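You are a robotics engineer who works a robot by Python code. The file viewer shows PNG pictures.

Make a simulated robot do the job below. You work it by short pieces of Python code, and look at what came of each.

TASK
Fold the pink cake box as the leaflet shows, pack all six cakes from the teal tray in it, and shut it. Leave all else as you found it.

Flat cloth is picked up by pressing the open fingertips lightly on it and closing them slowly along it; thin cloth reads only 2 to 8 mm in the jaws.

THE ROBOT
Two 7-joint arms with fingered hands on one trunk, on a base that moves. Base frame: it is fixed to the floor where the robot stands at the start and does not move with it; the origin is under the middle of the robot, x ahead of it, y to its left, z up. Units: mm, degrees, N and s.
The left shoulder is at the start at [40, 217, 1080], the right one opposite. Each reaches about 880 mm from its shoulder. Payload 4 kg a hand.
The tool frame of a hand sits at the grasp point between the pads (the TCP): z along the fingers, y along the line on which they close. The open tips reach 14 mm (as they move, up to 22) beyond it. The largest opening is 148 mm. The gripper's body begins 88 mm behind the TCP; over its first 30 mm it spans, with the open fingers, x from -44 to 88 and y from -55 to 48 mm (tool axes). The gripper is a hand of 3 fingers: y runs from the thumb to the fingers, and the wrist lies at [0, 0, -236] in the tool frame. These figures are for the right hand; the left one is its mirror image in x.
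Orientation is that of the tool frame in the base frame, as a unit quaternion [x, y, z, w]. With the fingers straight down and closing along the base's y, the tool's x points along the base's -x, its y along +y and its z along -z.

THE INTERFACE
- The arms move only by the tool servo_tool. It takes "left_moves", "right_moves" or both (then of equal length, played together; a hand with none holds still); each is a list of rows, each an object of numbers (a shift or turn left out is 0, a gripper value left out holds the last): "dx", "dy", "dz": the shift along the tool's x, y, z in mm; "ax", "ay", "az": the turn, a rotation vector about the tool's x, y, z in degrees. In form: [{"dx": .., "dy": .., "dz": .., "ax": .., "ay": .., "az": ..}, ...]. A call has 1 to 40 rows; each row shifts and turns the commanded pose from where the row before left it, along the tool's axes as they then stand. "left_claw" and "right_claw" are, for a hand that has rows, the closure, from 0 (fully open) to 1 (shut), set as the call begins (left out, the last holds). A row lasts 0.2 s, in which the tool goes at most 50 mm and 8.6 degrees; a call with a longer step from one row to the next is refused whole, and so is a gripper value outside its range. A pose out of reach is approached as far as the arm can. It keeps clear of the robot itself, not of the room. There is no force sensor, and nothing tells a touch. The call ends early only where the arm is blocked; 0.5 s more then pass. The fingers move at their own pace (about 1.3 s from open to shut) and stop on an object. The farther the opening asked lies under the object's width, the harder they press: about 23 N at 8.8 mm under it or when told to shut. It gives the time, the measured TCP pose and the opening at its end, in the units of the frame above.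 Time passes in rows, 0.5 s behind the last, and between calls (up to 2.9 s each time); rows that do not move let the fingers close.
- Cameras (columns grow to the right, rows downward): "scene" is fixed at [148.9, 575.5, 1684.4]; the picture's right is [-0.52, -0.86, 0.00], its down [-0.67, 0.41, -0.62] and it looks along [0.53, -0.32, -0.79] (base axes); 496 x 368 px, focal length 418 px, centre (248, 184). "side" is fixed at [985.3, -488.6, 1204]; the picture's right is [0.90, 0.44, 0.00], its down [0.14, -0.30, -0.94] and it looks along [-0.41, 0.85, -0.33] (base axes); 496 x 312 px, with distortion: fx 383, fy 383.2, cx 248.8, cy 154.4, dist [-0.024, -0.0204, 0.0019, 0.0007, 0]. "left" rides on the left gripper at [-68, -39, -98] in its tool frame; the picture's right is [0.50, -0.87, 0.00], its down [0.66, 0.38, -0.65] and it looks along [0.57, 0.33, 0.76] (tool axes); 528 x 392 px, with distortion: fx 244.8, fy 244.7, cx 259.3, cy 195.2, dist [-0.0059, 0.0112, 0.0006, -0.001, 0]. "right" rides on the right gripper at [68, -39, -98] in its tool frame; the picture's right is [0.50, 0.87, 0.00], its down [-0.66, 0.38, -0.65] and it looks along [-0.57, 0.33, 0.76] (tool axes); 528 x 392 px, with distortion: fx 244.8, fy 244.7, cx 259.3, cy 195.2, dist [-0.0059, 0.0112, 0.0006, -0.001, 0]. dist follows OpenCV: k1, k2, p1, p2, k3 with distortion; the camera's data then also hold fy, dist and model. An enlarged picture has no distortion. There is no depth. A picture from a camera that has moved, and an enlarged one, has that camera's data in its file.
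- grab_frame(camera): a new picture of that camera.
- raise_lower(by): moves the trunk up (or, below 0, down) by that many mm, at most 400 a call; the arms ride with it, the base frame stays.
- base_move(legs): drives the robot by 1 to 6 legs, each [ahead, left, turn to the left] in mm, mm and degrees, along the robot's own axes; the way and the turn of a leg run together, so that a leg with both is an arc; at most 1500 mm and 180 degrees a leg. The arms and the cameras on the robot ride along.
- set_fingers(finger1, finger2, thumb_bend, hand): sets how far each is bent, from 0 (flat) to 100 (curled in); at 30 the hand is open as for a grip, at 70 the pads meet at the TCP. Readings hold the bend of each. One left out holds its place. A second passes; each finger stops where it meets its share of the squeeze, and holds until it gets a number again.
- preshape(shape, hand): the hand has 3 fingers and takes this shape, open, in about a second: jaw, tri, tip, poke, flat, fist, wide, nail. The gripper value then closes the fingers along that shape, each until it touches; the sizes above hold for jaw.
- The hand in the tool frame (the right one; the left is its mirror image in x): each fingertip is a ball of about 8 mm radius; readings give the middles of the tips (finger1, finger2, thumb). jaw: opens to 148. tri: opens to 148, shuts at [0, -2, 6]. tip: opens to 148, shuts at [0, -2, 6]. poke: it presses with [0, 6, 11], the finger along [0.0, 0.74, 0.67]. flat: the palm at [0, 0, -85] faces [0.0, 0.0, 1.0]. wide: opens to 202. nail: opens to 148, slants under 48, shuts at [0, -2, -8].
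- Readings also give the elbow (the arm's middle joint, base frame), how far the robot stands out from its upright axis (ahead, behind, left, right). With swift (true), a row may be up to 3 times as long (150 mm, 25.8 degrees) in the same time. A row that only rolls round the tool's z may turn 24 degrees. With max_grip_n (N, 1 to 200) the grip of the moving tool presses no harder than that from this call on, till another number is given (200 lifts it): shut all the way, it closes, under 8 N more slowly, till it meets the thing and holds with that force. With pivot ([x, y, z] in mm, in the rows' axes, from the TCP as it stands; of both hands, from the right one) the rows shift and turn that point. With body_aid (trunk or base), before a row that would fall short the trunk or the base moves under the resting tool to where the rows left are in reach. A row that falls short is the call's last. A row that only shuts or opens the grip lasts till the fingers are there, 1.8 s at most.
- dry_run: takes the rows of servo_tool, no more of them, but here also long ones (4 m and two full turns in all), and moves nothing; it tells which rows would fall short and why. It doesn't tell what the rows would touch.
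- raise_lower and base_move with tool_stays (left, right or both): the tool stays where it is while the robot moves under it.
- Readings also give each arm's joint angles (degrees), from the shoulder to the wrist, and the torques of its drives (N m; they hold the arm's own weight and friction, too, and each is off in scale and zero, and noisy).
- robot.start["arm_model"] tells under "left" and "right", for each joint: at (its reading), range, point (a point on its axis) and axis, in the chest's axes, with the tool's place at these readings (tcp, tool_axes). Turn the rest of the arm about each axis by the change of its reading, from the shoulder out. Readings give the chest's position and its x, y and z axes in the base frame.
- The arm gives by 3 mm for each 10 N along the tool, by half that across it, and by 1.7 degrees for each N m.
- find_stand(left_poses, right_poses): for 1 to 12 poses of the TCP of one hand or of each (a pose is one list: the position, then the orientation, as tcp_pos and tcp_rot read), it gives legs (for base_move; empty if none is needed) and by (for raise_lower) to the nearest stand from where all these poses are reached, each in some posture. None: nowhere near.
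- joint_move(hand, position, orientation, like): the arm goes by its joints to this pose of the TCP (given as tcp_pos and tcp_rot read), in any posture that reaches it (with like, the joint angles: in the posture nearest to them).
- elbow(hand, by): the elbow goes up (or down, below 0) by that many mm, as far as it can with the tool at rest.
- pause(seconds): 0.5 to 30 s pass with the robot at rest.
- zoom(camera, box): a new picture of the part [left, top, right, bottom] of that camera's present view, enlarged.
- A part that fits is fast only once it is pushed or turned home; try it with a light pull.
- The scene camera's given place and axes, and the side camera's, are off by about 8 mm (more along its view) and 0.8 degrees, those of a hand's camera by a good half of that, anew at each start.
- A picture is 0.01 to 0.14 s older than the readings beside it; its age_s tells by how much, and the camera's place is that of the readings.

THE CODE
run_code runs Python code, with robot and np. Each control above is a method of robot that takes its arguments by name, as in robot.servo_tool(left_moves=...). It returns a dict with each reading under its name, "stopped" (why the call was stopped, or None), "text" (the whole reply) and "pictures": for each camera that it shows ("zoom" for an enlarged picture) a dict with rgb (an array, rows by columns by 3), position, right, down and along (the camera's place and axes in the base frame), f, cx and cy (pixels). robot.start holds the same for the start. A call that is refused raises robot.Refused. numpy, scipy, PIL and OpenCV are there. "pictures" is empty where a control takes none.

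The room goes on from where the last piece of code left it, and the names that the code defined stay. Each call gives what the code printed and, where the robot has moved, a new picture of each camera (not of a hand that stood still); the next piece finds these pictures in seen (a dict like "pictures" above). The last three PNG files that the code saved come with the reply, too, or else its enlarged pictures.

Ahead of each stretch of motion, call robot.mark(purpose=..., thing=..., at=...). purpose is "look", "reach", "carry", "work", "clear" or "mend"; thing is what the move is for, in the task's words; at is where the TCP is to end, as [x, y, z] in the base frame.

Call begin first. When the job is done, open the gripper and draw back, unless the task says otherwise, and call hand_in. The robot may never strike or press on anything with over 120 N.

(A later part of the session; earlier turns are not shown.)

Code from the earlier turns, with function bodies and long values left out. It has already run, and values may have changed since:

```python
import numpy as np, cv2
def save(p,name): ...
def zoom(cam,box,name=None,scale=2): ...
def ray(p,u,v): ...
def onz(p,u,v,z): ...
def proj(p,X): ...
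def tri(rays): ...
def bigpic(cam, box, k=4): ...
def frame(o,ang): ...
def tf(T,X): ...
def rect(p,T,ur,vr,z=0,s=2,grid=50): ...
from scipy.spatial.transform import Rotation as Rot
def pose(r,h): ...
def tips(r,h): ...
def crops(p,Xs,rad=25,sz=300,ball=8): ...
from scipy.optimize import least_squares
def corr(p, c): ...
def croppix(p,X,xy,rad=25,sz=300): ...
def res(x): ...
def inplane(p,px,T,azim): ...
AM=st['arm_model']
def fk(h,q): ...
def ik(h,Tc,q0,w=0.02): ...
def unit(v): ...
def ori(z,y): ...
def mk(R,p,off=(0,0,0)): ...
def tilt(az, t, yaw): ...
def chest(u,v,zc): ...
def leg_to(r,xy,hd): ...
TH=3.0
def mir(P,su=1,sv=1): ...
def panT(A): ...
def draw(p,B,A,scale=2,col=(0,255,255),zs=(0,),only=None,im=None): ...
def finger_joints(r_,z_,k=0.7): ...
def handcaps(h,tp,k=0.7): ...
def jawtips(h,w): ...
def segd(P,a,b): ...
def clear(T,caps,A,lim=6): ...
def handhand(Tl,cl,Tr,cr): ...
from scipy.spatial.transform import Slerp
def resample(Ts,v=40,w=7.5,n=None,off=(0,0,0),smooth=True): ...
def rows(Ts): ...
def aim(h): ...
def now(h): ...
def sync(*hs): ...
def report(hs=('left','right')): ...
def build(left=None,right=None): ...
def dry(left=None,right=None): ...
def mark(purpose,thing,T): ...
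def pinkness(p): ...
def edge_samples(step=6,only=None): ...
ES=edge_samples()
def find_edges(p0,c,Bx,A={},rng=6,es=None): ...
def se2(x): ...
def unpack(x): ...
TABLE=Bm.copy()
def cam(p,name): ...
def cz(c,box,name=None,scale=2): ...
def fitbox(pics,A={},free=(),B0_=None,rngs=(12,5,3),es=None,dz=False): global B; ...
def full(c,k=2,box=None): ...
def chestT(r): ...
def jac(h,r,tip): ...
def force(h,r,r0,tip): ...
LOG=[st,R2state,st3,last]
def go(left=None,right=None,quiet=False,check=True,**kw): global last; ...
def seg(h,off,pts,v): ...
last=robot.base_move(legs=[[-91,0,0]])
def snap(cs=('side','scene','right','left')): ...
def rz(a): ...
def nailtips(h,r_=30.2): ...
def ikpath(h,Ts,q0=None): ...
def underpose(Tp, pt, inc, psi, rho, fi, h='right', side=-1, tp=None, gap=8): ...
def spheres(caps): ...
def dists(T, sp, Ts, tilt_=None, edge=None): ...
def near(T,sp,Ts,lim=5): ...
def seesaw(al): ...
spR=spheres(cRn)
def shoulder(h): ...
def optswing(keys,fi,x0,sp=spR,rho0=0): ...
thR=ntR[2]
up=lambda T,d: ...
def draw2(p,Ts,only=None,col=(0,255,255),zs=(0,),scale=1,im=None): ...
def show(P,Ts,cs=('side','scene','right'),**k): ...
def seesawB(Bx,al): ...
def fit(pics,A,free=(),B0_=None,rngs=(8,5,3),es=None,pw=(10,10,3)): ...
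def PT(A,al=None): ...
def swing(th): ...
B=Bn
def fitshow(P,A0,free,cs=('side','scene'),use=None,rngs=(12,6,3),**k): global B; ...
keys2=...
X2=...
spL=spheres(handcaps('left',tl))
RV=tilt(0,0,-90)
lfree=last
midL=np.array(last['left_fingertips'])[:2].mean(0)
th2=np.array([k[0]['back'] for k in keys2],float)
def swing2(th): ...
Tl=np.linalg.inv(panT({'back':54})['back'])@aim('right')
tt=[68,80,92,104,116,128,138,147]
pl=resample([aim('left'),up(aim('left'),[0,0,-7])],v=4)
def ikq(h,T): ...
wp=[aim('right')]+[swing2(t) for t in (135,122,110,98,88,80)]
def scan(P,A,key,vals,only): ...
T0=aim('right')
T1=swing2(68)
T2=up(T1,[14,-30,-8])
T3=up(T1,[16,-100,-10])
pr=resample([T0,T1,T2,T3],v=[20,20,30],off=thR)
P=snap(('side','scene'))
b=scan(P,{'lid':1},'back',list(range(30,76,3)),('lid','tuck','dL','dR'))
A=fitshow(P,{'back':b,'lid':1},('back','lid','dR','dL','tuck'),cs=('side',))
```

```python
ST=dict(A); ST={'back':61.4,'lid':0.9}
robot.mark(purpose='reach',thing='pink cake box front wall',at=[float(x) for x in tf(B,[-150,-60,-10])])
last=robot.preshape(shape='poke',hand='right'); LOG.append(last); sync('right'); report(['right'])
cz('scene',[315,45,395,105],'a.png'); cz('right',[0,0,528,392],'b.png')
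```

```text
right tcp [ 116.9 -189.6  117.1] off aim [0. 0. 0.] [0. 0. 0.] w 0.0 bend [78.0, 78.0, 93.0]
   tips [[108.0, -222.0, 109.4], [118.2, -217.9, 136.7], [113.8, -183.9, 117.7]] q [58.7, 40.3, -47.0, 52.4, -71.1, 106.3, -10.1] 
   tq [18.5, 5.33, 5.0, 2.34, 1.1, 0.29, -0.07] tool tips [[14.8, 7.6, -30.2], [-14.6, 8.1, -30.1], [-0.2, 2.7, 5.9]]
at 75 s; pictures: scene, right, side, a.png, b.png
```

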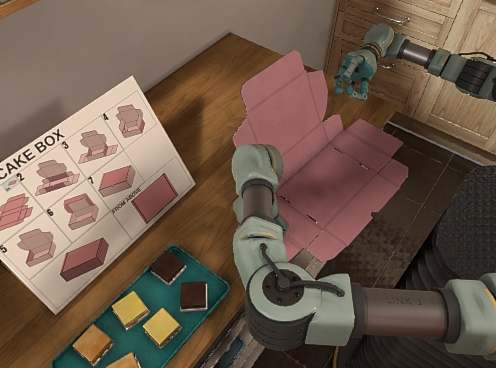

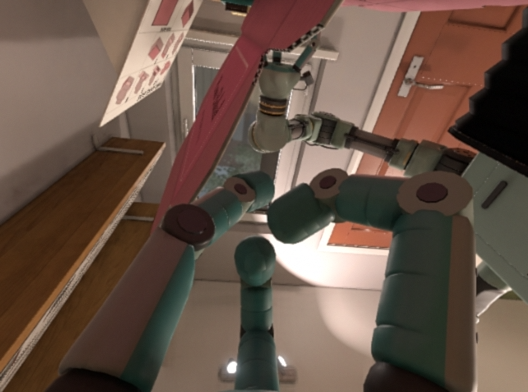

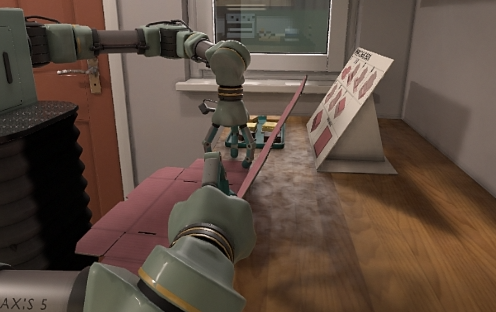

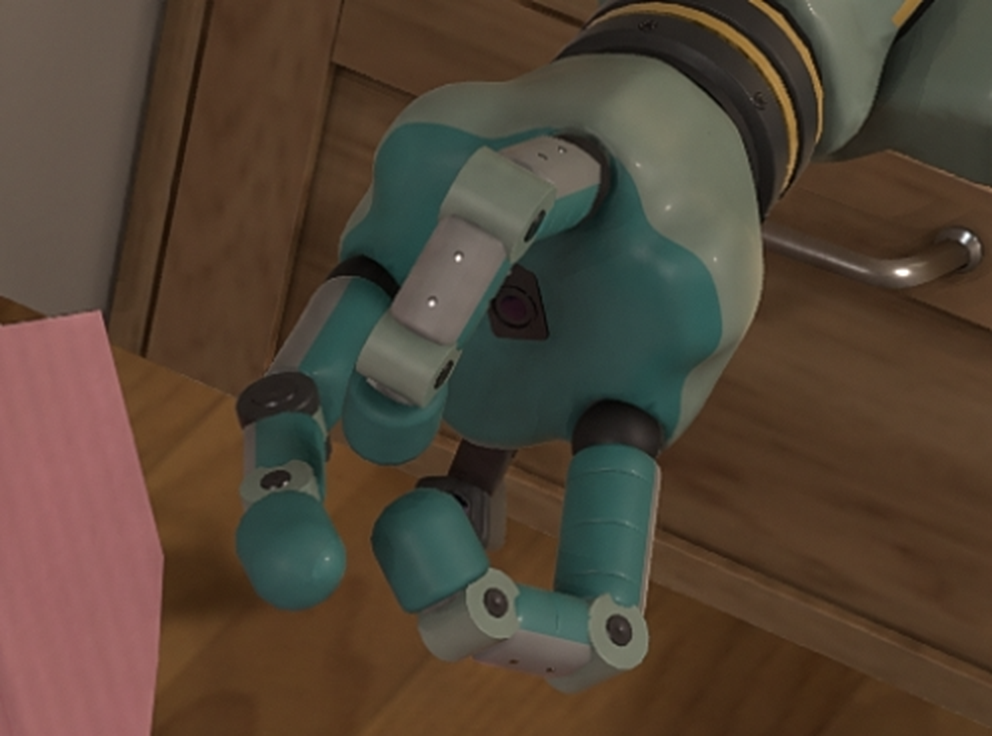

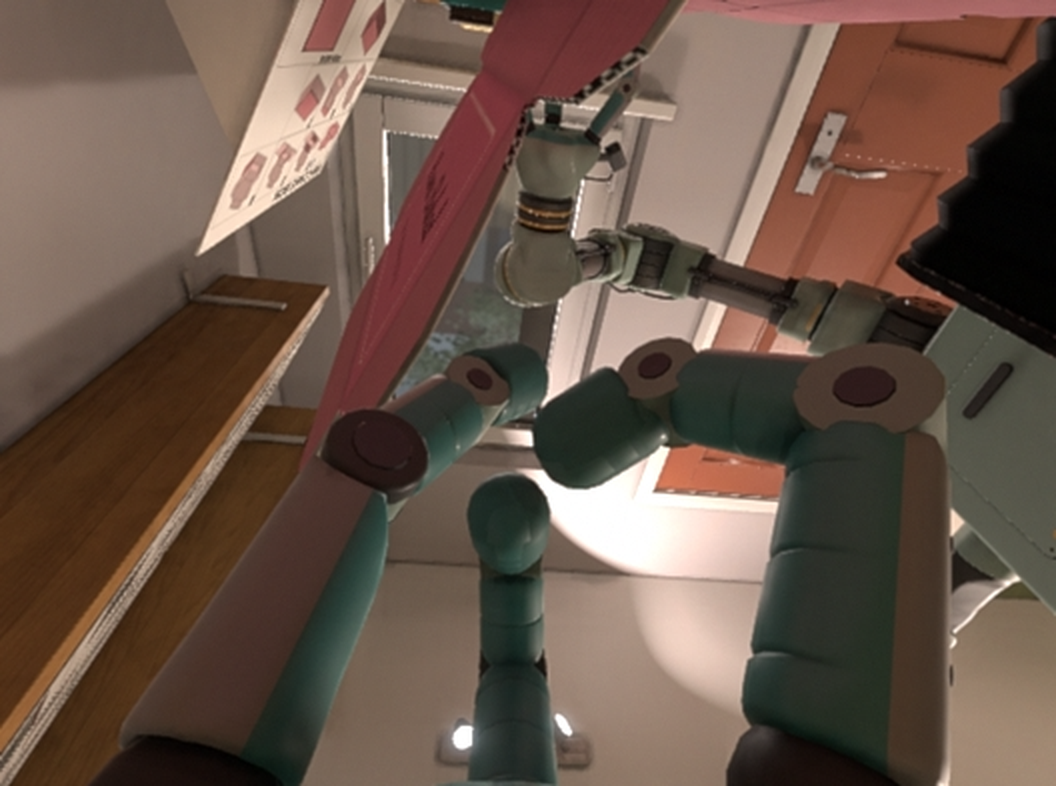

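```python
def capsJ(h,JJ):
    sx=1 if h=='right' else -1; caps=[]
    for i,(az,J) in enumerate(zip((30,150,-90),JJ)):
        e=np.array([sx*np.cos(np.radians(az)),np.sin(np.radians(az))]); J=np.array(J,float); J=np.c_[J[:,:1]*e,J[:,1]]
        caps+=[('f%dp'%i,J[0],J[1],11),('f%dm'%i,J[1],J[2],10),('f%dt'%i,J[2],J[3],8),('palm',np.r_[e*30,-104],np.r_[e*8,-125],20)]
    caps+=[('neck',np.array([0,0,-116]),np.array([0,0,-200]),31),('wrist',np.array([0,0,-215]),np.array([0,0,-260]),50),('cam',np.array([sx*68,-39,-100]),np.array([sx*72,-41,-108]),19),('cam',np.array([sx*35,-20,-115]),np.array([sx*68,-39,-108]),10)]
    return caps
JF=[(38,-86),(63,-45),(36,-24.5),(17,-30)]; JT=[(38,-86),(31,-38.5),(12,-9),(-2.7,5.9)]
spP={h:spheres(capsJ(h,[JF,JF,JT])) for h in('left','right')}; tipP=np.array([0,2.7,5.9])
KIN={}
for h in AM:
    m=AM[h]; ax=np.array([unit(a) for a in m['axis']]); K=np.array([[[0,-a[2],a[1]],[a[2],0,-a[0]],[-a[1],a[0],0]] for a in ax])
    U,_,Vt=np.linalg.svd(np.array(m['tool_axes']).T); KIN[h]=(K,K@K,np.array(m['point']),np.array(m['at']),U@Vt,np.array(m['tcp']),np.array(m['range']))
def fkf(h,q):
    K,K2,Pn,at,R0,p0,_=KIN[h]; a=np.radians(q-at); Rs=np.eye(3)+np.sin(a)[:,None,None]*K+(1-np.cos(a))[:,None,None]*K2
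    R=np.eye(3); t=np.zeros(3); el=None
    for i in range(7):
        if i==3: el=R@Pn[3]+t
        t=t+R@(Pn[i]-Rs[i]@Pn[i]); R=R@Rs[i]
    T=np.eye(4); T[:3,:3]=R@R0; T[:3,3]=R@p0+t; return T,el
def rerr(Ra,Rb):
    D=Ra.T@Rb; v=np.array([D[2,1]-D[1,2],D[0,2]-D[2,0],D[1,0]-D[0,1]])/2; s_=np.linalg.norm(v); return np.degrees(v/(s_+1e-9)*np.arctan2(s_,(np.trace(D)-1)/2))
from scipy.sparse import lil_matrix
def plan(h,keys,sp,tip,own='f2t',other=None,margin=7,wsm=0.05,q0=None,nfev=80,verbose=True):
    # key: dict(A, pan, pt, tol, side(-1 outer/+1 inner), gap, R (first guess), wR, ok panels)
    Cb=np.linalg.inv(B)@chestT(last); Ci=np.linalg.inv(Cb); rng_=KIN[h][6]; sh=shoulder(h); x0=[]
    q=np.array(last[h+'_joint angles']) if q0 is None else np.array(q0,float)
    def tgt(k,ab):
        if k.get('pan') is None: return np.array(k['p'],float)
        g=k.get('gap',8); return tf(k['Ts'][k['pan']],[ab[0],ab[1],-TH-g if k.get('side',-1)<0 else g])
    for k in keys:
        k['Ts']=PT(k['A']); pt=k.get('pt',(0,0)); q,e=ik(h,Ci@mk(k['R'],tgt(k,pt),k.get('tip',tip)),q); x0.append(np.r_[q,pt])
    def one(k,x):
        T,el=fkf(h,x[:7]); T=Cb@T; el=tf(Cb,el); s_=k.get('sp',sp); ns,D=dists(T,s_,k['Ts']); D[-1]+=2
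        ow=np.isin(s_[2],own if isinstance(own,(list,tuple)) else [own])
        for n in k.get('ok',[k.get('pan')]):
            if n: D[ns.index(n),ow]+=margin
        for n in k.get('skip',[]): D[ns.index(n)]+=100
        d=D.min(0); oth=k.get('other',other)
        if oth is not None:
            X=tf(T,s_[0]); d=np.minimum(d,(np.linalg.norm(X[:,None]-oth[0][None],axis=2)-oth[1][None]).min(1)-s_[1]-8)
        v=np.maximum(margin-d,0); w=tf(T,[0,0,-236]); eT=tf(np.linalg.inv(TABLE)@B,el)
        return np.r_[(tf(T,k.get('tip',tip))-tgt(k,x[7:]))*2,(x[7:]-k.get('pt',(0,0)))/k.get('tol',(3,3)),[np.sqrt((v[i::6]**2).sum()+1e-9)*0.7 for i in range(6)],
                     np.maximum(rng_[:,0]+10-x[:7],0),np.maximum(x[:7]-rng_[:,1]+10,0),max(0,np.linalg.norm(w-sh)-610)*.5,max(0,min(90-eT[2],eT[0]+240))*.2,rerr(k['R'],T[:3,:3])*k.get('wR',0.015)],T
    n=len(keys); m=len(one(keys[0],x0[0])[0]); cache={}
    def rs(x):
        x=x.reshape(n,9); o=[one(k,xx) for k,xx in zip(keys,x)]
        return np.concatenate([a for a,_ in o]+[np.r_[rerr(o[i][1][:3,:3],o[i+1][1][:3,:3])*wsm,(x[i+1,:7]-x[i,:7])*0.01] for i in range(n-1)])
    S=lil_matrix((n*m+(n-1)*10,n*9))
    for i in range(n): S[i*m:(i+1)*m,i*9:i*9+9]=1
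    for i in range(n-1): S[n*m+i*10:n*m+i*10+10,i*9:i*9+18]=1
    from scipy.optimize._numdiff import approx_derivative
    s=least_squares(rs,np.concatenate(x0),jac=lambda x:approx_derivative(rs,x,method='2-point',abs_step=1e-3,sparsity=S).toarray(),x_scale=5,max_nfev=nfev); x=s.x.reshape(n,9); out=[]
    for k,xx in zip(keys,x):
        T=one(k,xx)[1]; U,_,Vt=np.linalg.svd(T[:3,:3]); T=mk(U@Vt,tgt(k,xx[7:]),k.get('tip',tip)); out.append(T); z=-T[:3,2]
        if verbose: print(k.get('n',''),'q',xx[:7].round(0).astype(int).tolist(),'pt',xx[7:].round(0),'az %d tilt %d'%(np.degrees(np.arctan2(z[1],z[0])),np.degrees(np.arccos(z[2]))),{a:b for a,b in near(T,k.get('sp',sp),k['Ts'],4).items()})
    if verbose: print('cost',round(s.cost,1))
    return out
def placed(T,sp): return tf(T,sp[0]),sp[1]
tl=jawtips('left',50); midL=tl[:2].mean(0); spL=spheres(handcaps('left',tl)); HF=mk(RV,[40,45,8],midL)
print(near(HF,spL,PT(dict(ST,front=172)),10))
Bkeep=B.copy(); B=TABLE@se2([-110,10,0])
kf=[dict(n=t,A=dict(ST,front=t),pan='front',pt=(-132,-70),tol=(2,10),R=tilt(-140,tt,40)) for t,tt in ((0,50),(20,50),(45,45),(70,45),(95,40),(120,40),(145,35),(172,35))]
import time; t0=time.time(); TF=plan('right',kf,spP['right'],tipP,other=placed(HF,spL),q0=[80,40,-80,110,-110,70,130]); print(time.time()-t0)
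B=Bkeep
```

```text
{('f0t', 'base'): -0.0, ('f1t', 'base'): -0.0, ('f2t', 'base'): 0.0, ('f0m', 'front'): 6.1, ('f0t', 'front'): 7.2, ('f1p', 'back'): 3.9, ('f1m', 'back'): -3.6, ('f1t', 'back'): -1.6, ('f1p', 'lid'): 7.6, ('f1m', 'lid'): 8.6, ('f0t', 'table'): 3.0, ('f1t', 'table'): 3.0, ('f2t', 'table'): 3.0}
0 q [2, 47, -27, 134, -131, 45, 127] pt [-132.  -70.] az -119 tilt 68 {('f2t', 'front'): 0.0}
20 q [9, 41, -20, 134, -128, 72, 130] pt [-132.  -70.] az -110 tilt 60 {('f2t', 'front'): -0.0}
45 q [24, 36, -21, 134, -138, 100, 148] pt [-132.  -70.] az -105 tilt 48 {('f2t', 'front'): 0.0}
70 q [37, 34, -29, 134, -149, 116, 154] pt [-132.  -70.] az -110 tilt 38 {('f2t', 'front'): -0.0}
95 q [43, 35, -35, 133, -151, 115, 160] pt [-132.  -70.] az -117 tilt 36 {('f2t', 'front'): 0.0}
120 q [48, 35, -41, 128, -152, 114, 162] pt [-132.  -70.] az -120 tilt 33 {('f2t', 'front'): 0.0}
145 q [52, 34, -46, 122, -152, 113, 162] pt [-132.  -70.] az -122 tilt 29 {('f2t', 'front'): -0.0}
172 q [54, 33, -51, 117, -153, 113, 162] pt [-132.  -70.] az -123 tilt 25 {('f2t', 'front'): -0.0}
cost 9.6
34.1684410572052
at 75 s; pictures: none, as the robot has not moved
```

```python
sync('right'); R0=TF[0][:3,:3]; Rp=rz(6)@TF[1][:3,:3]; aR=aim('right')
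Rm=Slerp([0,1],Rot.from_matrix([aR[:3,:3],Rp]))
wp=[aR,mk(Rm(0.35).as_matrix(),[10,-205,115],tipP),mk(Rm(0.8).as_matrix(),[-120,-140,60],tipP),mk(Rp,[-158,-75,16],tipP),mk(Rp,[-158,-70,-1.5],tipP)]
pr=resample(wp,v=[40,40,30,10],off=tipP)
print([near(T,spP['right'],PT(ST),4) for T in pr])
print(ikpath('right',pr)[::3])
dry(None,pr)
```

```text
[{}, {}, {}, {}, {}, {}, {}, {}, {}, {}, {}, {}, {}, {}]
[[  59.    40.   -48.    51.   -71.   107.   -11.     0. ]
 [  39.    59.   -38.    91.   -59.    75.    31.     0. ]
 [  26.    74.   -41.   121.   -54.    43.    65.     0. ]
 [  25.    72.   -50.   140.  -107.    28.   136.     0. ]
 [  10.    53.   -36.   142.  -132.    54.   148.     7.2]]
13 rows: right hand would fall short: row 11 (row 11: joint 4 at its end (1 is at the shoulder); short by 12.0 mm and 3.0 degrees; another posture of the arm reaches the last pose; with body_aid the robot looks for a place from which the rows are in reach)
right fingertips at the last pose, as now bent (base frame): [[447.0, -73.0, 882.0], [477.0, -71.0, 884.0], [462.0, -43.0, 861.0]]
at 75 s; pictures: scene, side
```

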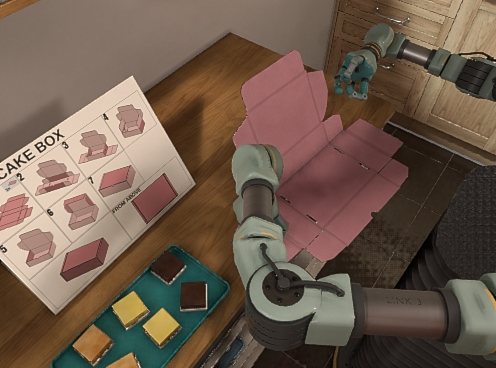

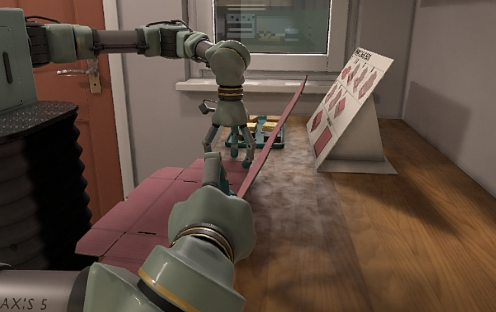

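```python
Bnew=B@frame([21,217,0],6.1)@frame([-21,-217,0],0); toN=np.linalg.inv(B)@Bnew
print(np.linalg.inv(TABLE)@Bnew)
Rp=rz(14)@TF[0][:3,:3]
Rm=Slerp([0,1],Rot.from_matrix([aR[:3,:3],Rp]))
wp=[aR,mk(Rm(0.35).as_matrix(),[10,-200,115],tipP),mk(Rm(0.8).as_matrix(),[-125,-125,62],tipP),mk(Rp,[-160,-75,18],tipP),mk(Rp,[-158,-70,-1.5],tipP)]
pr=resample(wp,v=[40,40,30,10],off=tipP)
print([near(T,spP['right'],PT(ST),4) for T in pr])
Tpush=toN@mk(rz(4)@TF[0][:3,:3],[-151,-70,-1.5],tipP)
pp=resample([pr[-1],Tpush],v=8,off=tipP)
print(near(np.linalg.inv(toN)@Tpush,spP['right'],PT(ST),4))
pf=resample([Tpush,toN@mk(TF[0][:3,:3],[-153,-70,-13],tipP)]+[toN@T for T in TF],v=16,off=tipP)
dry(None,pr+pp[1:]+pf[1:])
```

```text
[[   1.     -0.      0.   -111.44]
 [   0.      1.      0.      7.61]
 [   0.      0.      1.      0.  ]
 [   0.      0.      0.      1.  ]]
[{}, {}, {}, {}, {}, {}, {}, {}, {}, {}, {}, {}, {}]
{('f2m', 'front'): 1.3, ('f2t', 'front'): -1.5}
34 rows: every row is in reach
right fingertips at the last pose, as now bent (base frame): [[608.0, -8.0, 913.0], [636.0, -18.0, 911.0], [624.0, -2.0, 878.0]]
at 75 s; pictures: scene, side
```

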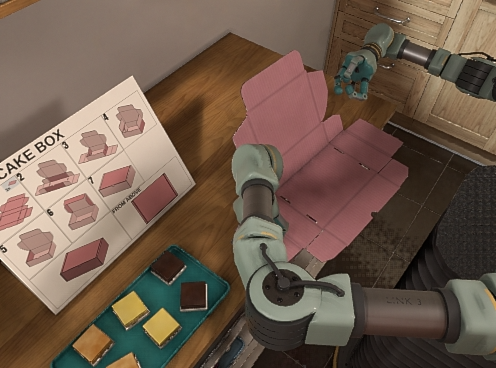

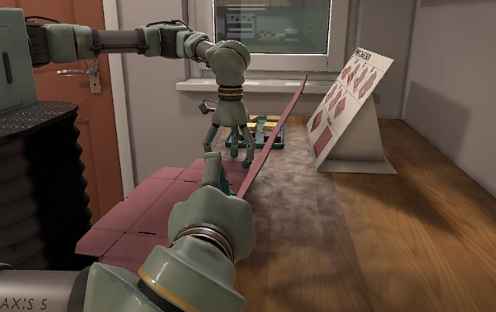

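```python
pl=[aim('left')]*(len(pr)-3)+resample([aim('left'),up(aim('left'),[0,0,10.5])],n=2)
mark('reach','pink cake box',pr[-1])
go(pl,pr)
print(force('left',last,lfree,midL))
P=snap(('side','right'))
show(P,PT(ST),('right',)); cz('side',[40,200,160,290],'b.png')
```

```text
t 78.0
left tcp [ 18.6 238.5  15.4] off aim [-0.5  0.2  5.2] [-0.4 -0.1 -0.1] w 72.3 bend [51.0, 49.0, 51.0]
   tips [[-16.9, 213.5, 9.9], [61.2, 218.8, 8.2], [15.2, 282.6, 9.1]] q [90.7, 40.1, -97.8, 94.0, -120.2, 98.9, 111.3] 
   tq [12.93, -0.8, 4.64, 0.02, -0.14, 0.0, 0.08] tool tips [[-37.2, 22.4, 5.6], [41.1, 22.6, 7.4], [-0.4, -44.3, 6.0]]
right tcp [-159.5  -74.8   -4. ] off aim [-0.9  1.6 -2.4] [ 0.1 -0.   0. ] w 0.0 bend [78.0, 78.0, 90.0]
   tips [[-184.7, -98.1, 9.7], [-155.0, -102.0, 21.6], [-157.1, -69.1, -6.2]] q [10.0, 58.2, -46.7, 140.2, -134.4, 31.3, 138.9] 
   tq [7.05, 8.03, 4.42, 3.26, 0.28, -0.53, -0.16] tool tips [[16.0, 9.0, -32.0], [-16.2, 8.7, -32.8], [-0.9, -0.1, 6.5]]
(array([-0.05,  0.77,  7.45]), array([ 0.5,  0.5, -0.2,  0.8, -0.1, -0. ,  0.1]))
at 78 s; pictures: scene, right, side, a.png, b.png
```

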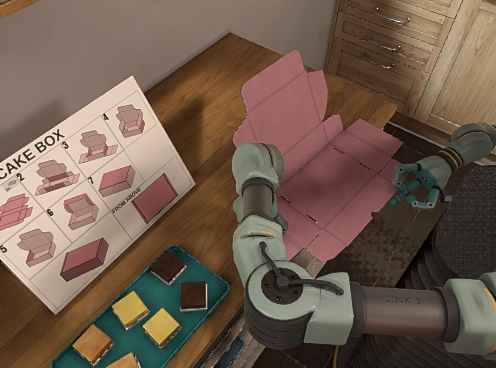

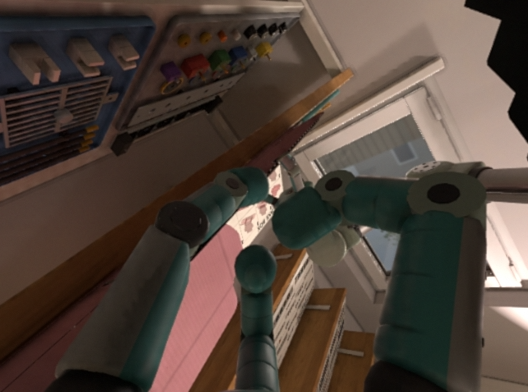

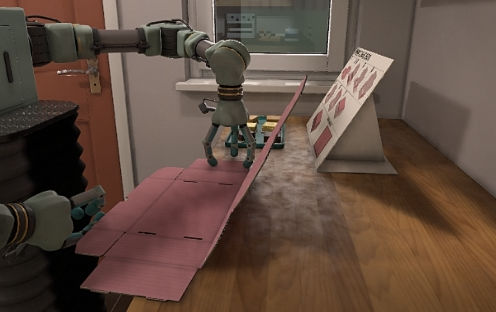

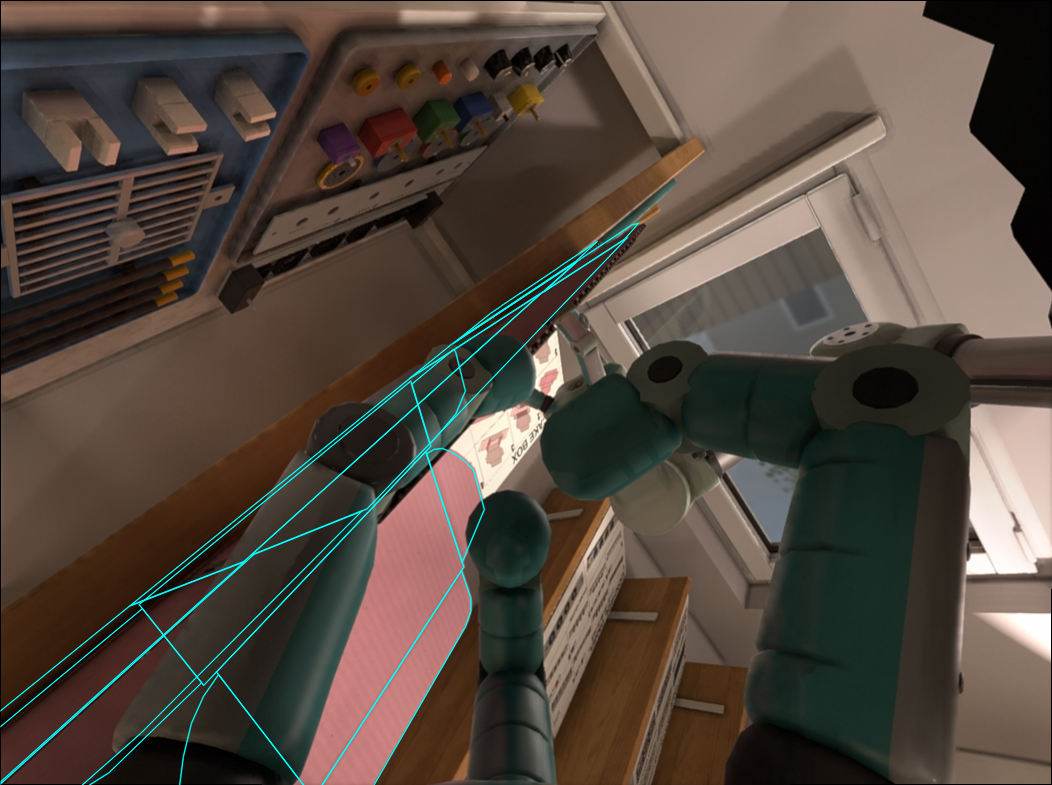

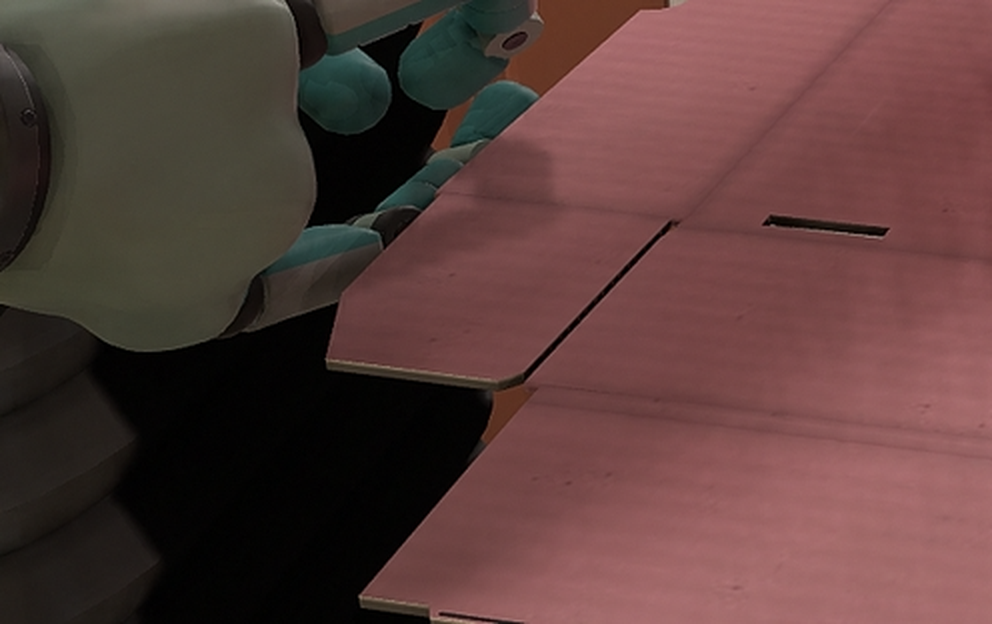

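```python
sync('right'); tipP=np.array([-0.3,0.3,6.2])
JF=[(38,-86),(63,-45),(37,-25.5),(18.5,-32.5)]; JT=[(38,-86),(32,-38.5),(14,-8.5),(-0.3,6.2)]
spP={h:spheres(capsJ(h,[JF,JF,JT])) for h in('left','right')}
Tpush=toN@mk(rz(4)@TF[0][:3,:3],[-151,-70,-2],tipP)
pp=resample([aim('right'),mk(Rp,[-154,-70,-2],tipP),Tpush],v=[5,8],off=tipP)
mark('work','pink cake box',pp[-1])
go(right=pp)
P=snap(('side','scene'))
Bold=B.copy(); B=Bnew
A=fitshow(P,ST,('back','lid','front'),cs=('side',),rngs=(15,6,3))
```

```text
t 79.8
right tcp [-120.   -94.9    0.2] off aim [ 1.6 -2.7  0.3] [0.2 0.3 0.1] w 0.0 bend [78.0, 78.0, 90.0]
   tips [[-146.6, -116.4, 14.0], [-117.1, -122.4, 25.7], [-117.2, -89.4, -2.0]] q [11.7, 60.0, -44.1, 136.4, -128.5, 29.0, 138.4] 
   tq [8.0, 9.36, 4.97, 3.32, 0.36, -0.65, -0.11] tool tips [[16.0, 9.0, -32.0], [-16.2, 8.7, -32.8], [-0.9, -0.1, 6.5]]
box on table [-109.1   10.2] 1.1 [(153, 0.46), (218, 0.2)] {'back': 59.0, 'lid': 1.8, 'front': 0.8}
at 80 s; pictures: scene, right, side, a.png
```

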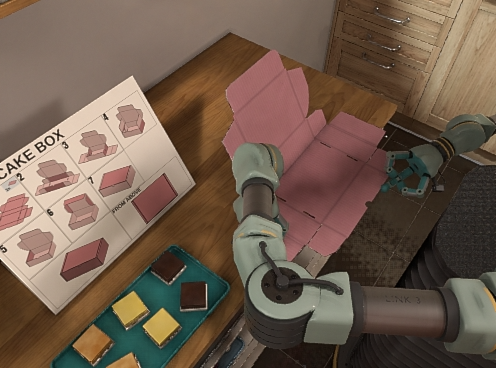

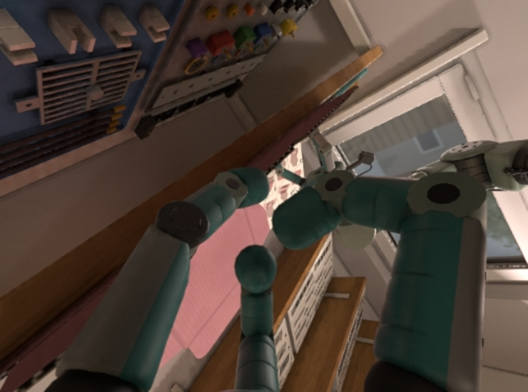

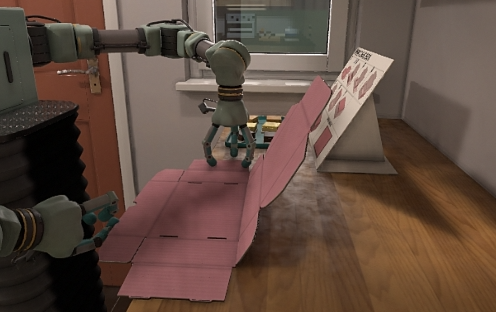

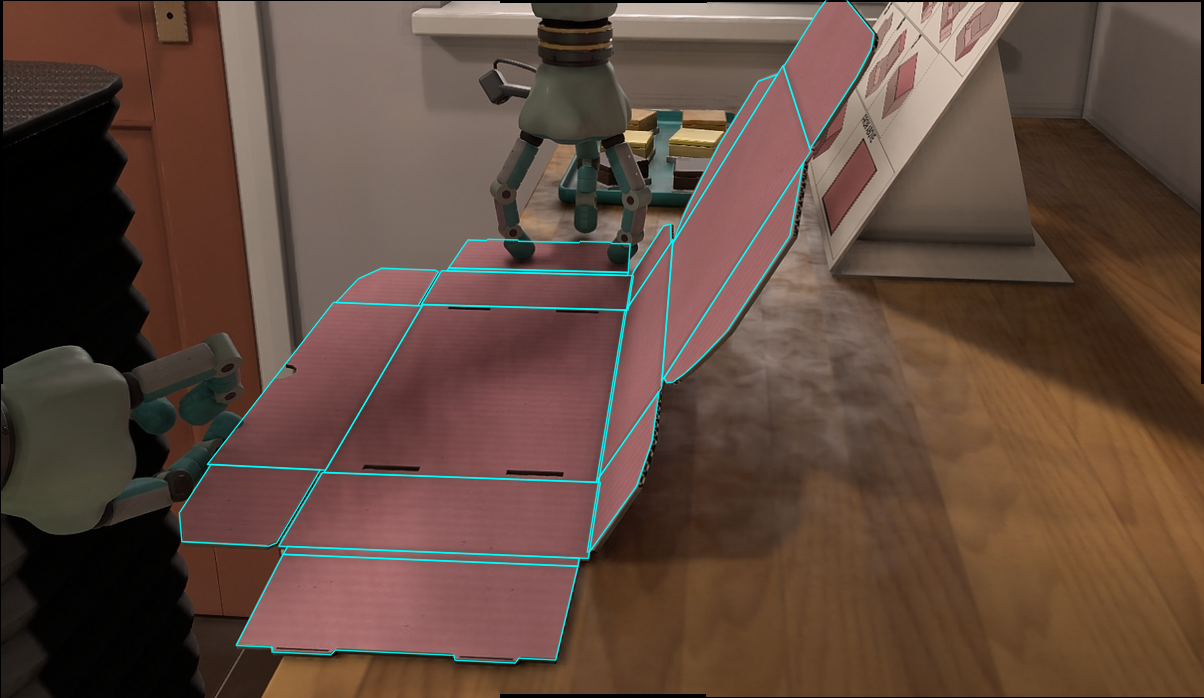

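```python
ST={'back':59,'lid':1.8}
tl=jawtips('left',40); midL=tl[:2].mean(0); spL=spheres(handcaps('left',tl)); HF=mk(RV,[32,25,8],midL)
print(near(HF,spL,PT(dict(ST,front=172)),8))
aL=aim('left'); nL=now('left')
pl=resample([aL,up(nL,[0,-2,22]),up(HF,[0,60,30]),up(HF,[0,0,22]),up(HF,[0,0,6])],v=[14,40,30,10],off=midL)
sync('right')
pr=resample([aim('right'),mk(TF[0][:3,:3],[-154,-70,-14],tipP),up(TF[0],[0,0,-3])],v=8,off=tipP)
mark('reach','pink cake box',pl[-1])
go(pl[:3],[aim('right')]*3,quiet=True)
go(pl[2:],pr,left_claw=0.73); sync('left','right'); lfree=last
midL=np.array(last['left_fingertips'])[:2].mean(0)
go(left=resample([aim('left'),mk(RV,[32,25,-3],midL)],v=5,off=midL))
print(force('left',last,lfree,midL))
```

```text
{('f0t', 'base'): -0.0, ('f1t', 'base'): -0.0, ('f2t', 'base'): -0.0, ('f0m', 'front'): 3.8, ('f0t', 'front'): 3.8, ('f1m', 'back'): 7.2, ('f0t', 'table'): 3.0, ('f1t', 'table'): 3.0, ('f2t', 'table'): 3.0}
t 84.0
left tcp [31.6 40.3 19.1] off aim [-0.4  1.3 -0.9] [ 0.2  0.1 -0.2] w 38.3 bend [59.0, 60.0, 60.0]
   tips [[8.1, 26.6, 13.2], [55.5, 26.2, 12.9], [31.9, 67.7, 13.5]] q [89.6, 13.4, -95.0, 81.0, -121.8, 102.7, 126.4] 
   tq [18.9, 0.78, 6.77, -0.27, -0.01, 0.2, -0.1] tool tips [[-23.5, 13.9, 5.9], [23.9, 14.1, 6.1], [0.1, -27.3, 5.7]]
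right tcp [-134.3  -74.   -14.1] off aim [-0.2  2.2  0. ] [-0.1  0.1 -0. ] w 0.0 bend [78.0, 78.0, 90.0]
   tips [[-164.3, -90.4, -0.2], [-136.5, -101.4, 11.6], [-130.6, -69.1, -16.3]] q [12.0, 56.2, -43.8, 133.9, -135.1, 31.0, 142.2] 
   tq [7.28, 8.38, 4.86, 3.71, 0.3, -0.67, -0.07] tool tips [[16.0, 9.0, -32.0], [-16.2, 8.7, -32.8], [-0.9, -0.1, 6.5]]
t 85.3
left tcp [30.1 39.7 13.9] off aim [-1.7  0.7 10.9] [0.  0.  0.3] w 41.5 bend [60.0, 60.0, 59.0]
   tips [[6.5, 26.5, 8.4], [53.7, 25.3, 9.1], [30.0, 67.0, 8.2]] q [88.7, 13.2, -94.9, 80.2, -122.2, 101.9, 126.8] 
   tq [8.78, -1.21, 2.18, -0.7, -0.35, -0.87, -0.05] tool tips [[-23.7, 13.0, 5.5], [23.5, 14.5, 4.8], [0.1, -27.3, 5.7]]
(array([-3.52,  5.61, 21.13]), array([-0.6,  0. ,  0.3, -0.3,  0. ,  0. ,  0. ]))
at 85 s; pictures: scene, right, left, side
```

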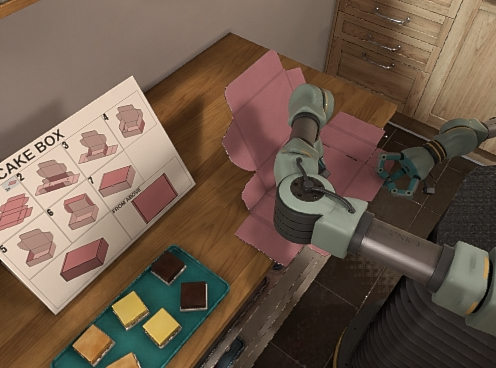

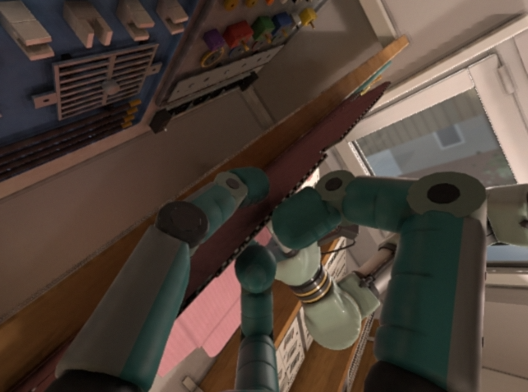

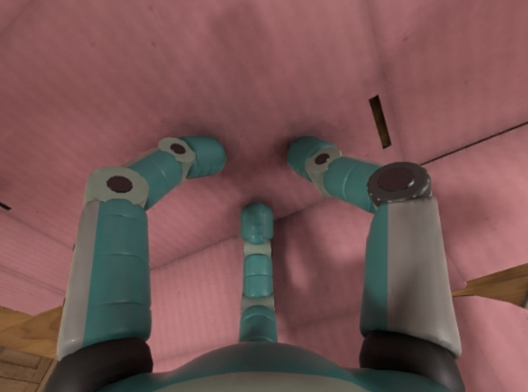

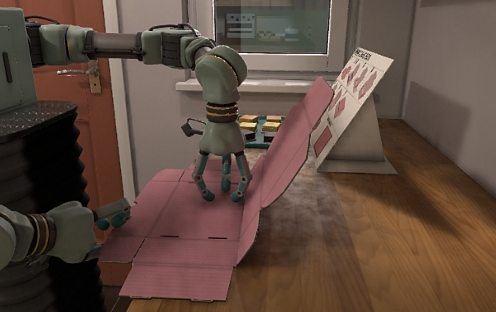

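```python
angs=np.array([0,20,45,70,95,120,145,172.]); SL=Slerp(angs,Rot.from_matrix([T[:3,:3] for T in TF]))
def fpose(t,r_=-131): return mk(SL(np.clip(t,0,172)).as_matrix(),tf(panT({'front':t})['front'],[r_,-70,-11]),tipP)
pr=resample([aim('right')]+[fpose(t) for t in np.arange(8,153,12)],v=14,off=tipP)
mark('work','pink cake box front wall',pr[-1])
go(right=pr)
print(force('left',last,lfree,midL))
P=snap(('side','scene'))
A=fitshow(P,dict(ST,front=148),('back','lid','front','eFR','eFL'),cs=('side',),rngs=(10,6,3))
```

```text
t 88.5
right tcp [-37.3 -70.3  43. ] off aim [-3.4  2.2  5. ] [ 0.4 -0.2  0.2] w 0.0 bend [78.0, 78.0, 93.0]
   tips [[-52.7, -67.4, 76.4], [-28.4, -88.5, 74.7], [-33.4, -67.0, 44.2]] q [59.8, 38.2, -57.1, 121.4, -143.2, 101.6, 170.6] 
   tq [16.05, 4.78, 5.52, -2.14, -1.78, -0.68, 0.0] tool tips [[16.0, 9.0, -32.0], [-16.2, 8.7, -32.8], [-0.8, 5.0, 1.4]]
(array([ 4.3 ,  1.08, 18.01]), array([-0.9,  0.5,  0.5, -0.5,  0.2,  0. ,  0.1]))
box on table [-101.6    7.2] 4.01 [(137, 0.47), (145, 0.35)] {'back': 57.9, 'lid': 2.1, 'front': 138.8, 'eFR': -7.6, 'eFL': 0.0}
at 89 s; pictures: scene, right, side, a.png
```

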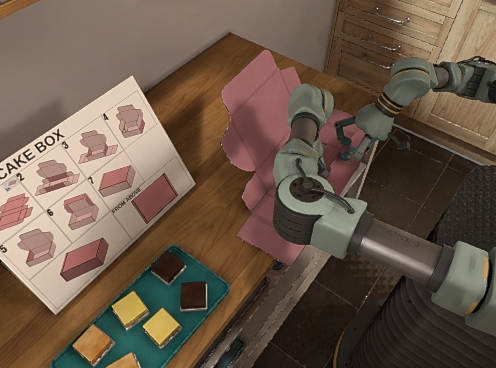

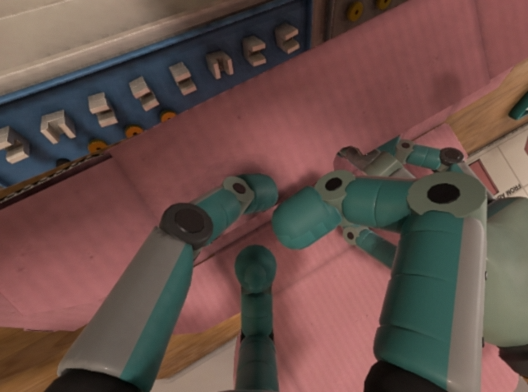

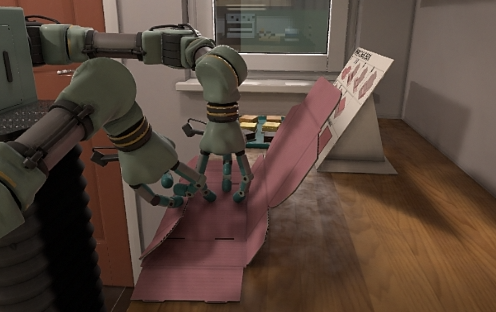

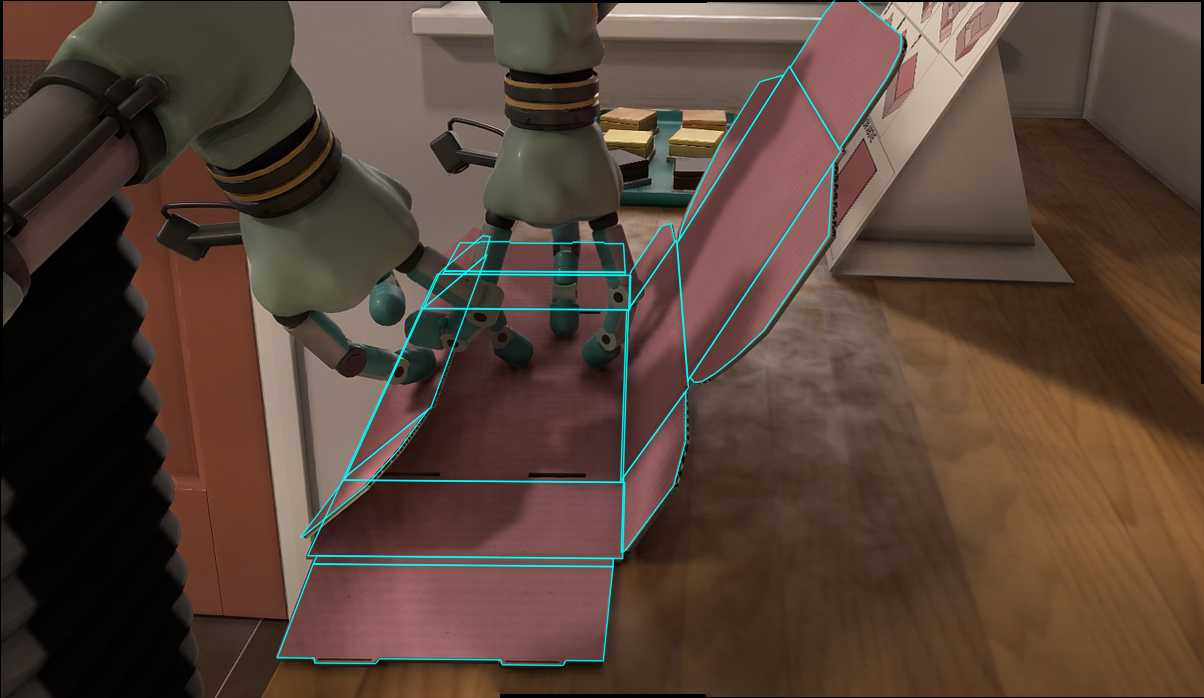

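```python
def gfeat(h,r):
    q=np.array(r[h+'_joint angles']); C_=chestT(r); out=[]
    for i in range(7):
        dq=np.zeros(7); dq[i]=0.1; f=[]
        for sg in(1,-1):
            T,el=fkf(h,q+sg*dq); f.append(tf(C_,[el,tf(T,[0,0,-236]),T[:3,3],tf(T,[100,0,0]),tf(T,[0,100,0]),fk(h,q+sg*dq)[1][1]])[:,2])
        d=(f[0]-f[1])/np.radians(0.2)/1000; d[3:5]-=d[2]; out.append(d)
    return np.array(out)
GM={}
def fitgrav(h):
    seen_=set(); Rr=[]
    for r in LOG:
        k=tuple(np.round(np.array(r[h+'_joint angles'])/2))
        if k not in seen_: seen_.add(k); Rr.append(r)
    Fm=np.array([gfeat(h,r) for r in Rr]); Y=np.array([r[h+'_joint torques'] for r in Rr]); w=np.array([.7,.6,.5,.4,.25,.2,.1])
    f=lambda x:np.r_[(((Fm@x[:6])*(1+x[6:13])+x[13:]-Y)/w).ravel(),x[6:13]/0.06,x[13:]/w,x[:6]/50]
    s=least_squares(f,np.r_[15,15,5,0,0,0,np.zeros(14)],loss='cauchy'); GM[h]=s.x; print(h,len(Rr),s.x,np.median(abs(s.fun[:Y.size].reshape(-1,7)*w),0))
def frc(h,tip,r=None):
    r=r or last; x=GM[h]; d=(np.array(r[h+'_joint torques'])-x[13:])/(1+x[6:13])-gfeat(h,r)@x[:6]; J=jac(h,r,tip); w=1/np.array([.7,.6,.5,.4,.25,.2,.1])
    F=np.linalg.lstsq(J*w[:,None],-d*w,rcond=None)[0]; return F.round(1)
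fitgrav('right'); fitgrav('left')
for r in LOG[-22:]: print(r['t'],frc('right',tipP,r),frc('left',[0,10,6],r))
cz('side',[130,215,210,290],'a.png'); cz('scene',[235,150,315,250],'b.png')
```

```text
right 32 [27.3  13.69  3.93  0.42 -0.22  0.03  0.02 -0.01 -0.    0.   -0.01  0.01  0.    1.43  0.38  0.25 -0.21  0.22  0.05 -0.12] [0.45 0.45 0.38 0.26 0.05 0.09 0.04]
left 26 [28.93 18.69  2.09  0.12 -1.32 -0.05 -0.1   0.03 -0.01  0.01  0.   -0.   -0.   -0.1   0.09 -0.1  -0.31 -0.06  0.04 -0.05] [1.38 0.59 0.6  0.37 0.17 0.07 0.04]
43.1 [-0.6  0.1 -0.5] [-0.4  0.1  0.2]
45.1 [ 0.3  0.8 -0.4] [ 1.8 -0.3  1. ]
47.0 [-0.7  0.5 -0.2] [0.4 0.4 1.2]
49.9 [ 2.9  1.2 -2.7] [-7.5  1.5 17.5]
51.4 [ 1.3 -1.2 -3.7] [-9.4  2.  21. ]
54.6 [ 3.5  0.4 -0.8] [-3.  -0.4 20.2]
55.9 [ 2.1 -0.7  2. ] [-2.4  0.3 21.4]
57.1 [ 1.8 -3.2  1. ] [-2.2  0.7 21.6]
59.1 [ 0.4  0.4 -0. ] [-2.9 -0.2 21.1]
60.0 [-0.2 -0.7 -0.3] [-0.5 -0.2 -0.4]
63.8 [-0.5  0.1 -0.5] [-0.4  0.7  1. ]
65.2 [-0.1  0.3 -0.3] [-1.4 -0.8 12.4]
68.7 [ 2.7 -0.3  2.4] [-4.5  1.8 27.4]
71.4 [-0.3 -0.4 -0.1] [-4.5  2.2 29.4]
73.1 [0.5 0.6 0.5] [-4.4  2.1 28.6]
74.7 [-0.7  0.3  0.1] [-4.1  1.4 28.1]
78.0 [-2.  -1.4  1.2] [-0.1  1.5  8.8]
79.8 [-0.2  1.5 -0.6] [-0.  -0.2  7.6]
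81.5 [ 0.2  0.5 -0.6] [0.2 0.8 0.1]
84.0 [ 0.1  0.5 -0.3] [ 0.4 -0.9 -0.9]
85.3 [-1.2 -1.4  0.4] [-2.9  5.  22. ]
88.5 [-8.5  2.7  5.5] [ 4.7 -0.  19.2]
at 89 s; pictures: a.png, b.png
```

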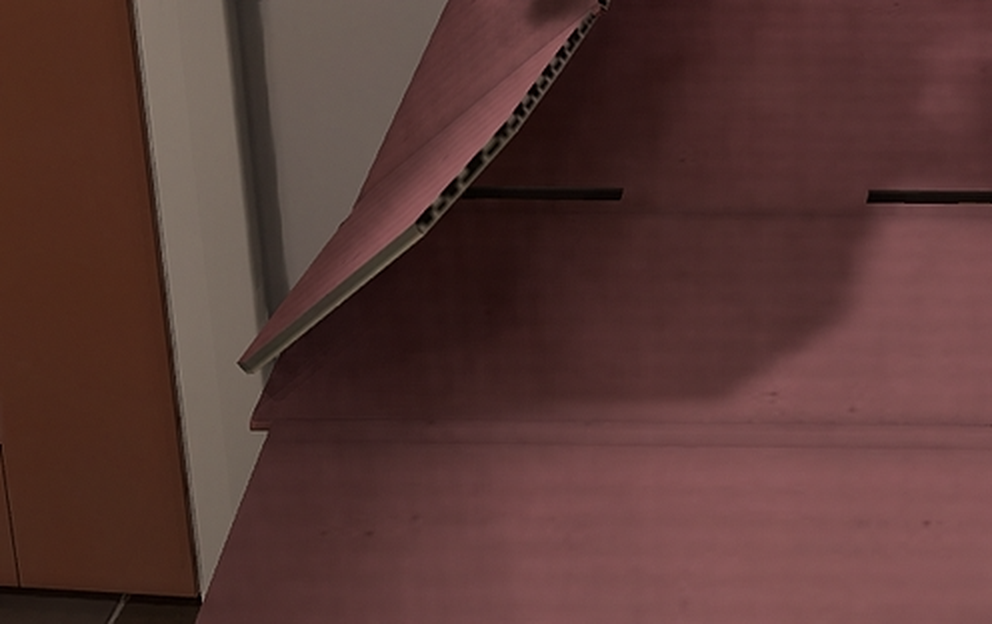

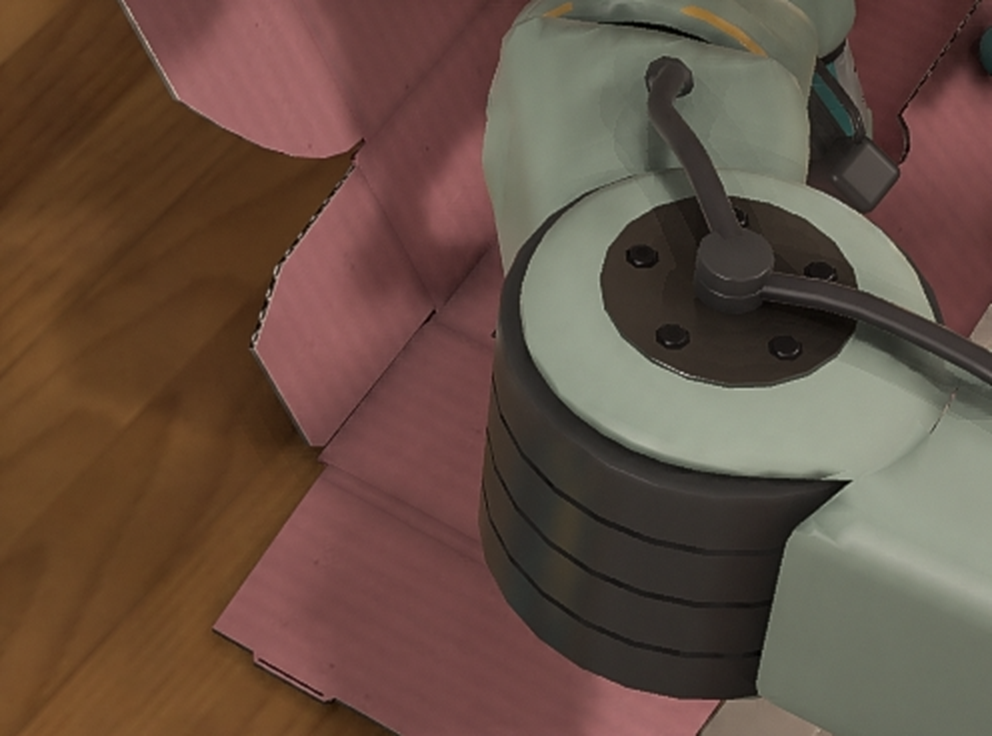

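```python
ST={'back':58,'lid':2,'front':65}
oth=placed(now('left'),spheres(handcaps('left',last['left_fingertips'])))
ke=[dict(n=p,A=dict(ST,front=f,eFR=p),pan='eFR',pt=(-113,-165),tol=(6,3),R=tilt(-130,tt,50),gap=g) for p,f,tt,g in ((0,65,55,20),(0,77,55,8),(25,77,50,8),(50,73,45,8),(75,68,40,8),(100,63,35,8),(120,60,30,8),(140,58,30,8))]
TE=plan('right',ke,spP['right'],tipP,other=oth,q0=[50,45,-55,120,-135,80,150])
kb=[dict(n=p,A=dict(ST,back=f,eBR=p,eFR=65),pan='eBR',pt=(116,-166),tol=(6,3),R=tilt(-90,tt,y),gap=g) for p,f,tt,y,g in ((0,58,70,130,16),(0,68,70,130,8),(25,67,65,130,8),(50,63,60,125,8),(75,58,55,115,8),(100,54,50,100,8),(120,51,45,90,8),(140,49,45,80,8))]
TB=plan('right',kb,spP['right'],tipP,other=oth,q0=[60,35,-50,70,-85,80,50])
```

```text
0 q [30, 66, -39, 134, -128, 65, 157] pt [-114. -165.] az -128 tilt 44 {}
0 q [35, 63, -40, 131, -126, 68, 155] pt [-113. -165.] az -127 tilt 44 {('f2t', 'eFR'): 0.2}
25 q [40, 61, -42, 126, -125, 72, 153] pt [-113. -165.] az -126 tilt 43 {('f2t', 'eFR'): 0.2}
50 q [46, 57, -45, 123, -125, 77, 151] pt [-113. -165.] az -125 tilt 41 {('f2t', 'eFR'): 0.0}
75 q [52, 53, -49, 121, -126, 82, 151] pt [-113. -165.] az -122 tilt 38 {('f2t', 'eFR'): -0.1}
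100 q [56, 49, -52, 119, -127, 87, 151] pt [-113. -165.] az -119 tilt 36 {('f2t', 'eFR'): -0.2}
120 q [59, 46, -54, 118, -127, 91, 149] pt [-113. -165.] az -114 tilt 33 {('f2t', 'eFR'): -0.2}
140 q [60, 43, -55, 118, -127, 95, 146] pt [-113. -165.] az -108 tilt 31 {('f2t', 'eFR'): -0.2}
cost 0.3
0 q [65, 33, -57, 50, -91, 90, 21] pt [ 116. -166.] az -101 tilt 54 {}
0 q [65, 34, -56, 50, -91, 95, 15] pt [ 116. -166.] az -98 tilt 56 {('f2t', 'eBR'): -0.1}
25 q [65, 36, -56, 57, -92, 96, 27] pt [ 116. -166.] az -95 tilt 55 {('f2t', 'eBR'): -0.1}
50 q [65, 38, -56, 63, -94, 96, 39] pt [ 116. -166.] az -93 tilt 53 {('f2t', 'eBR'): -0.0}
75 q [65, 38, -56, 68, -96, 95, 52] pt [ 116. -166.] az -92 tilt 51 {('f2t', 'eBR'): 0.0}
100 q [66, 36, -56, 71, -98, 93, 64] pt [ 116. -166.] az -92 tilt 49 {('f2t', 'eBR'): 0.1}
120 q [66, 34, -56, 72, -100, 92, 72] pt [ 116. -166.] az -93 tilt 48 {('f2t', 'eBR'): 0.1}
140 q [66, 32, -57, 71, -102, 90, 76] pt [ 116. -166.] az -94 tilt 47 {('f2t', 'eBR'): 0.2}
cost 0.8
at 89 s; pictures: none, as the robot has not moved
```

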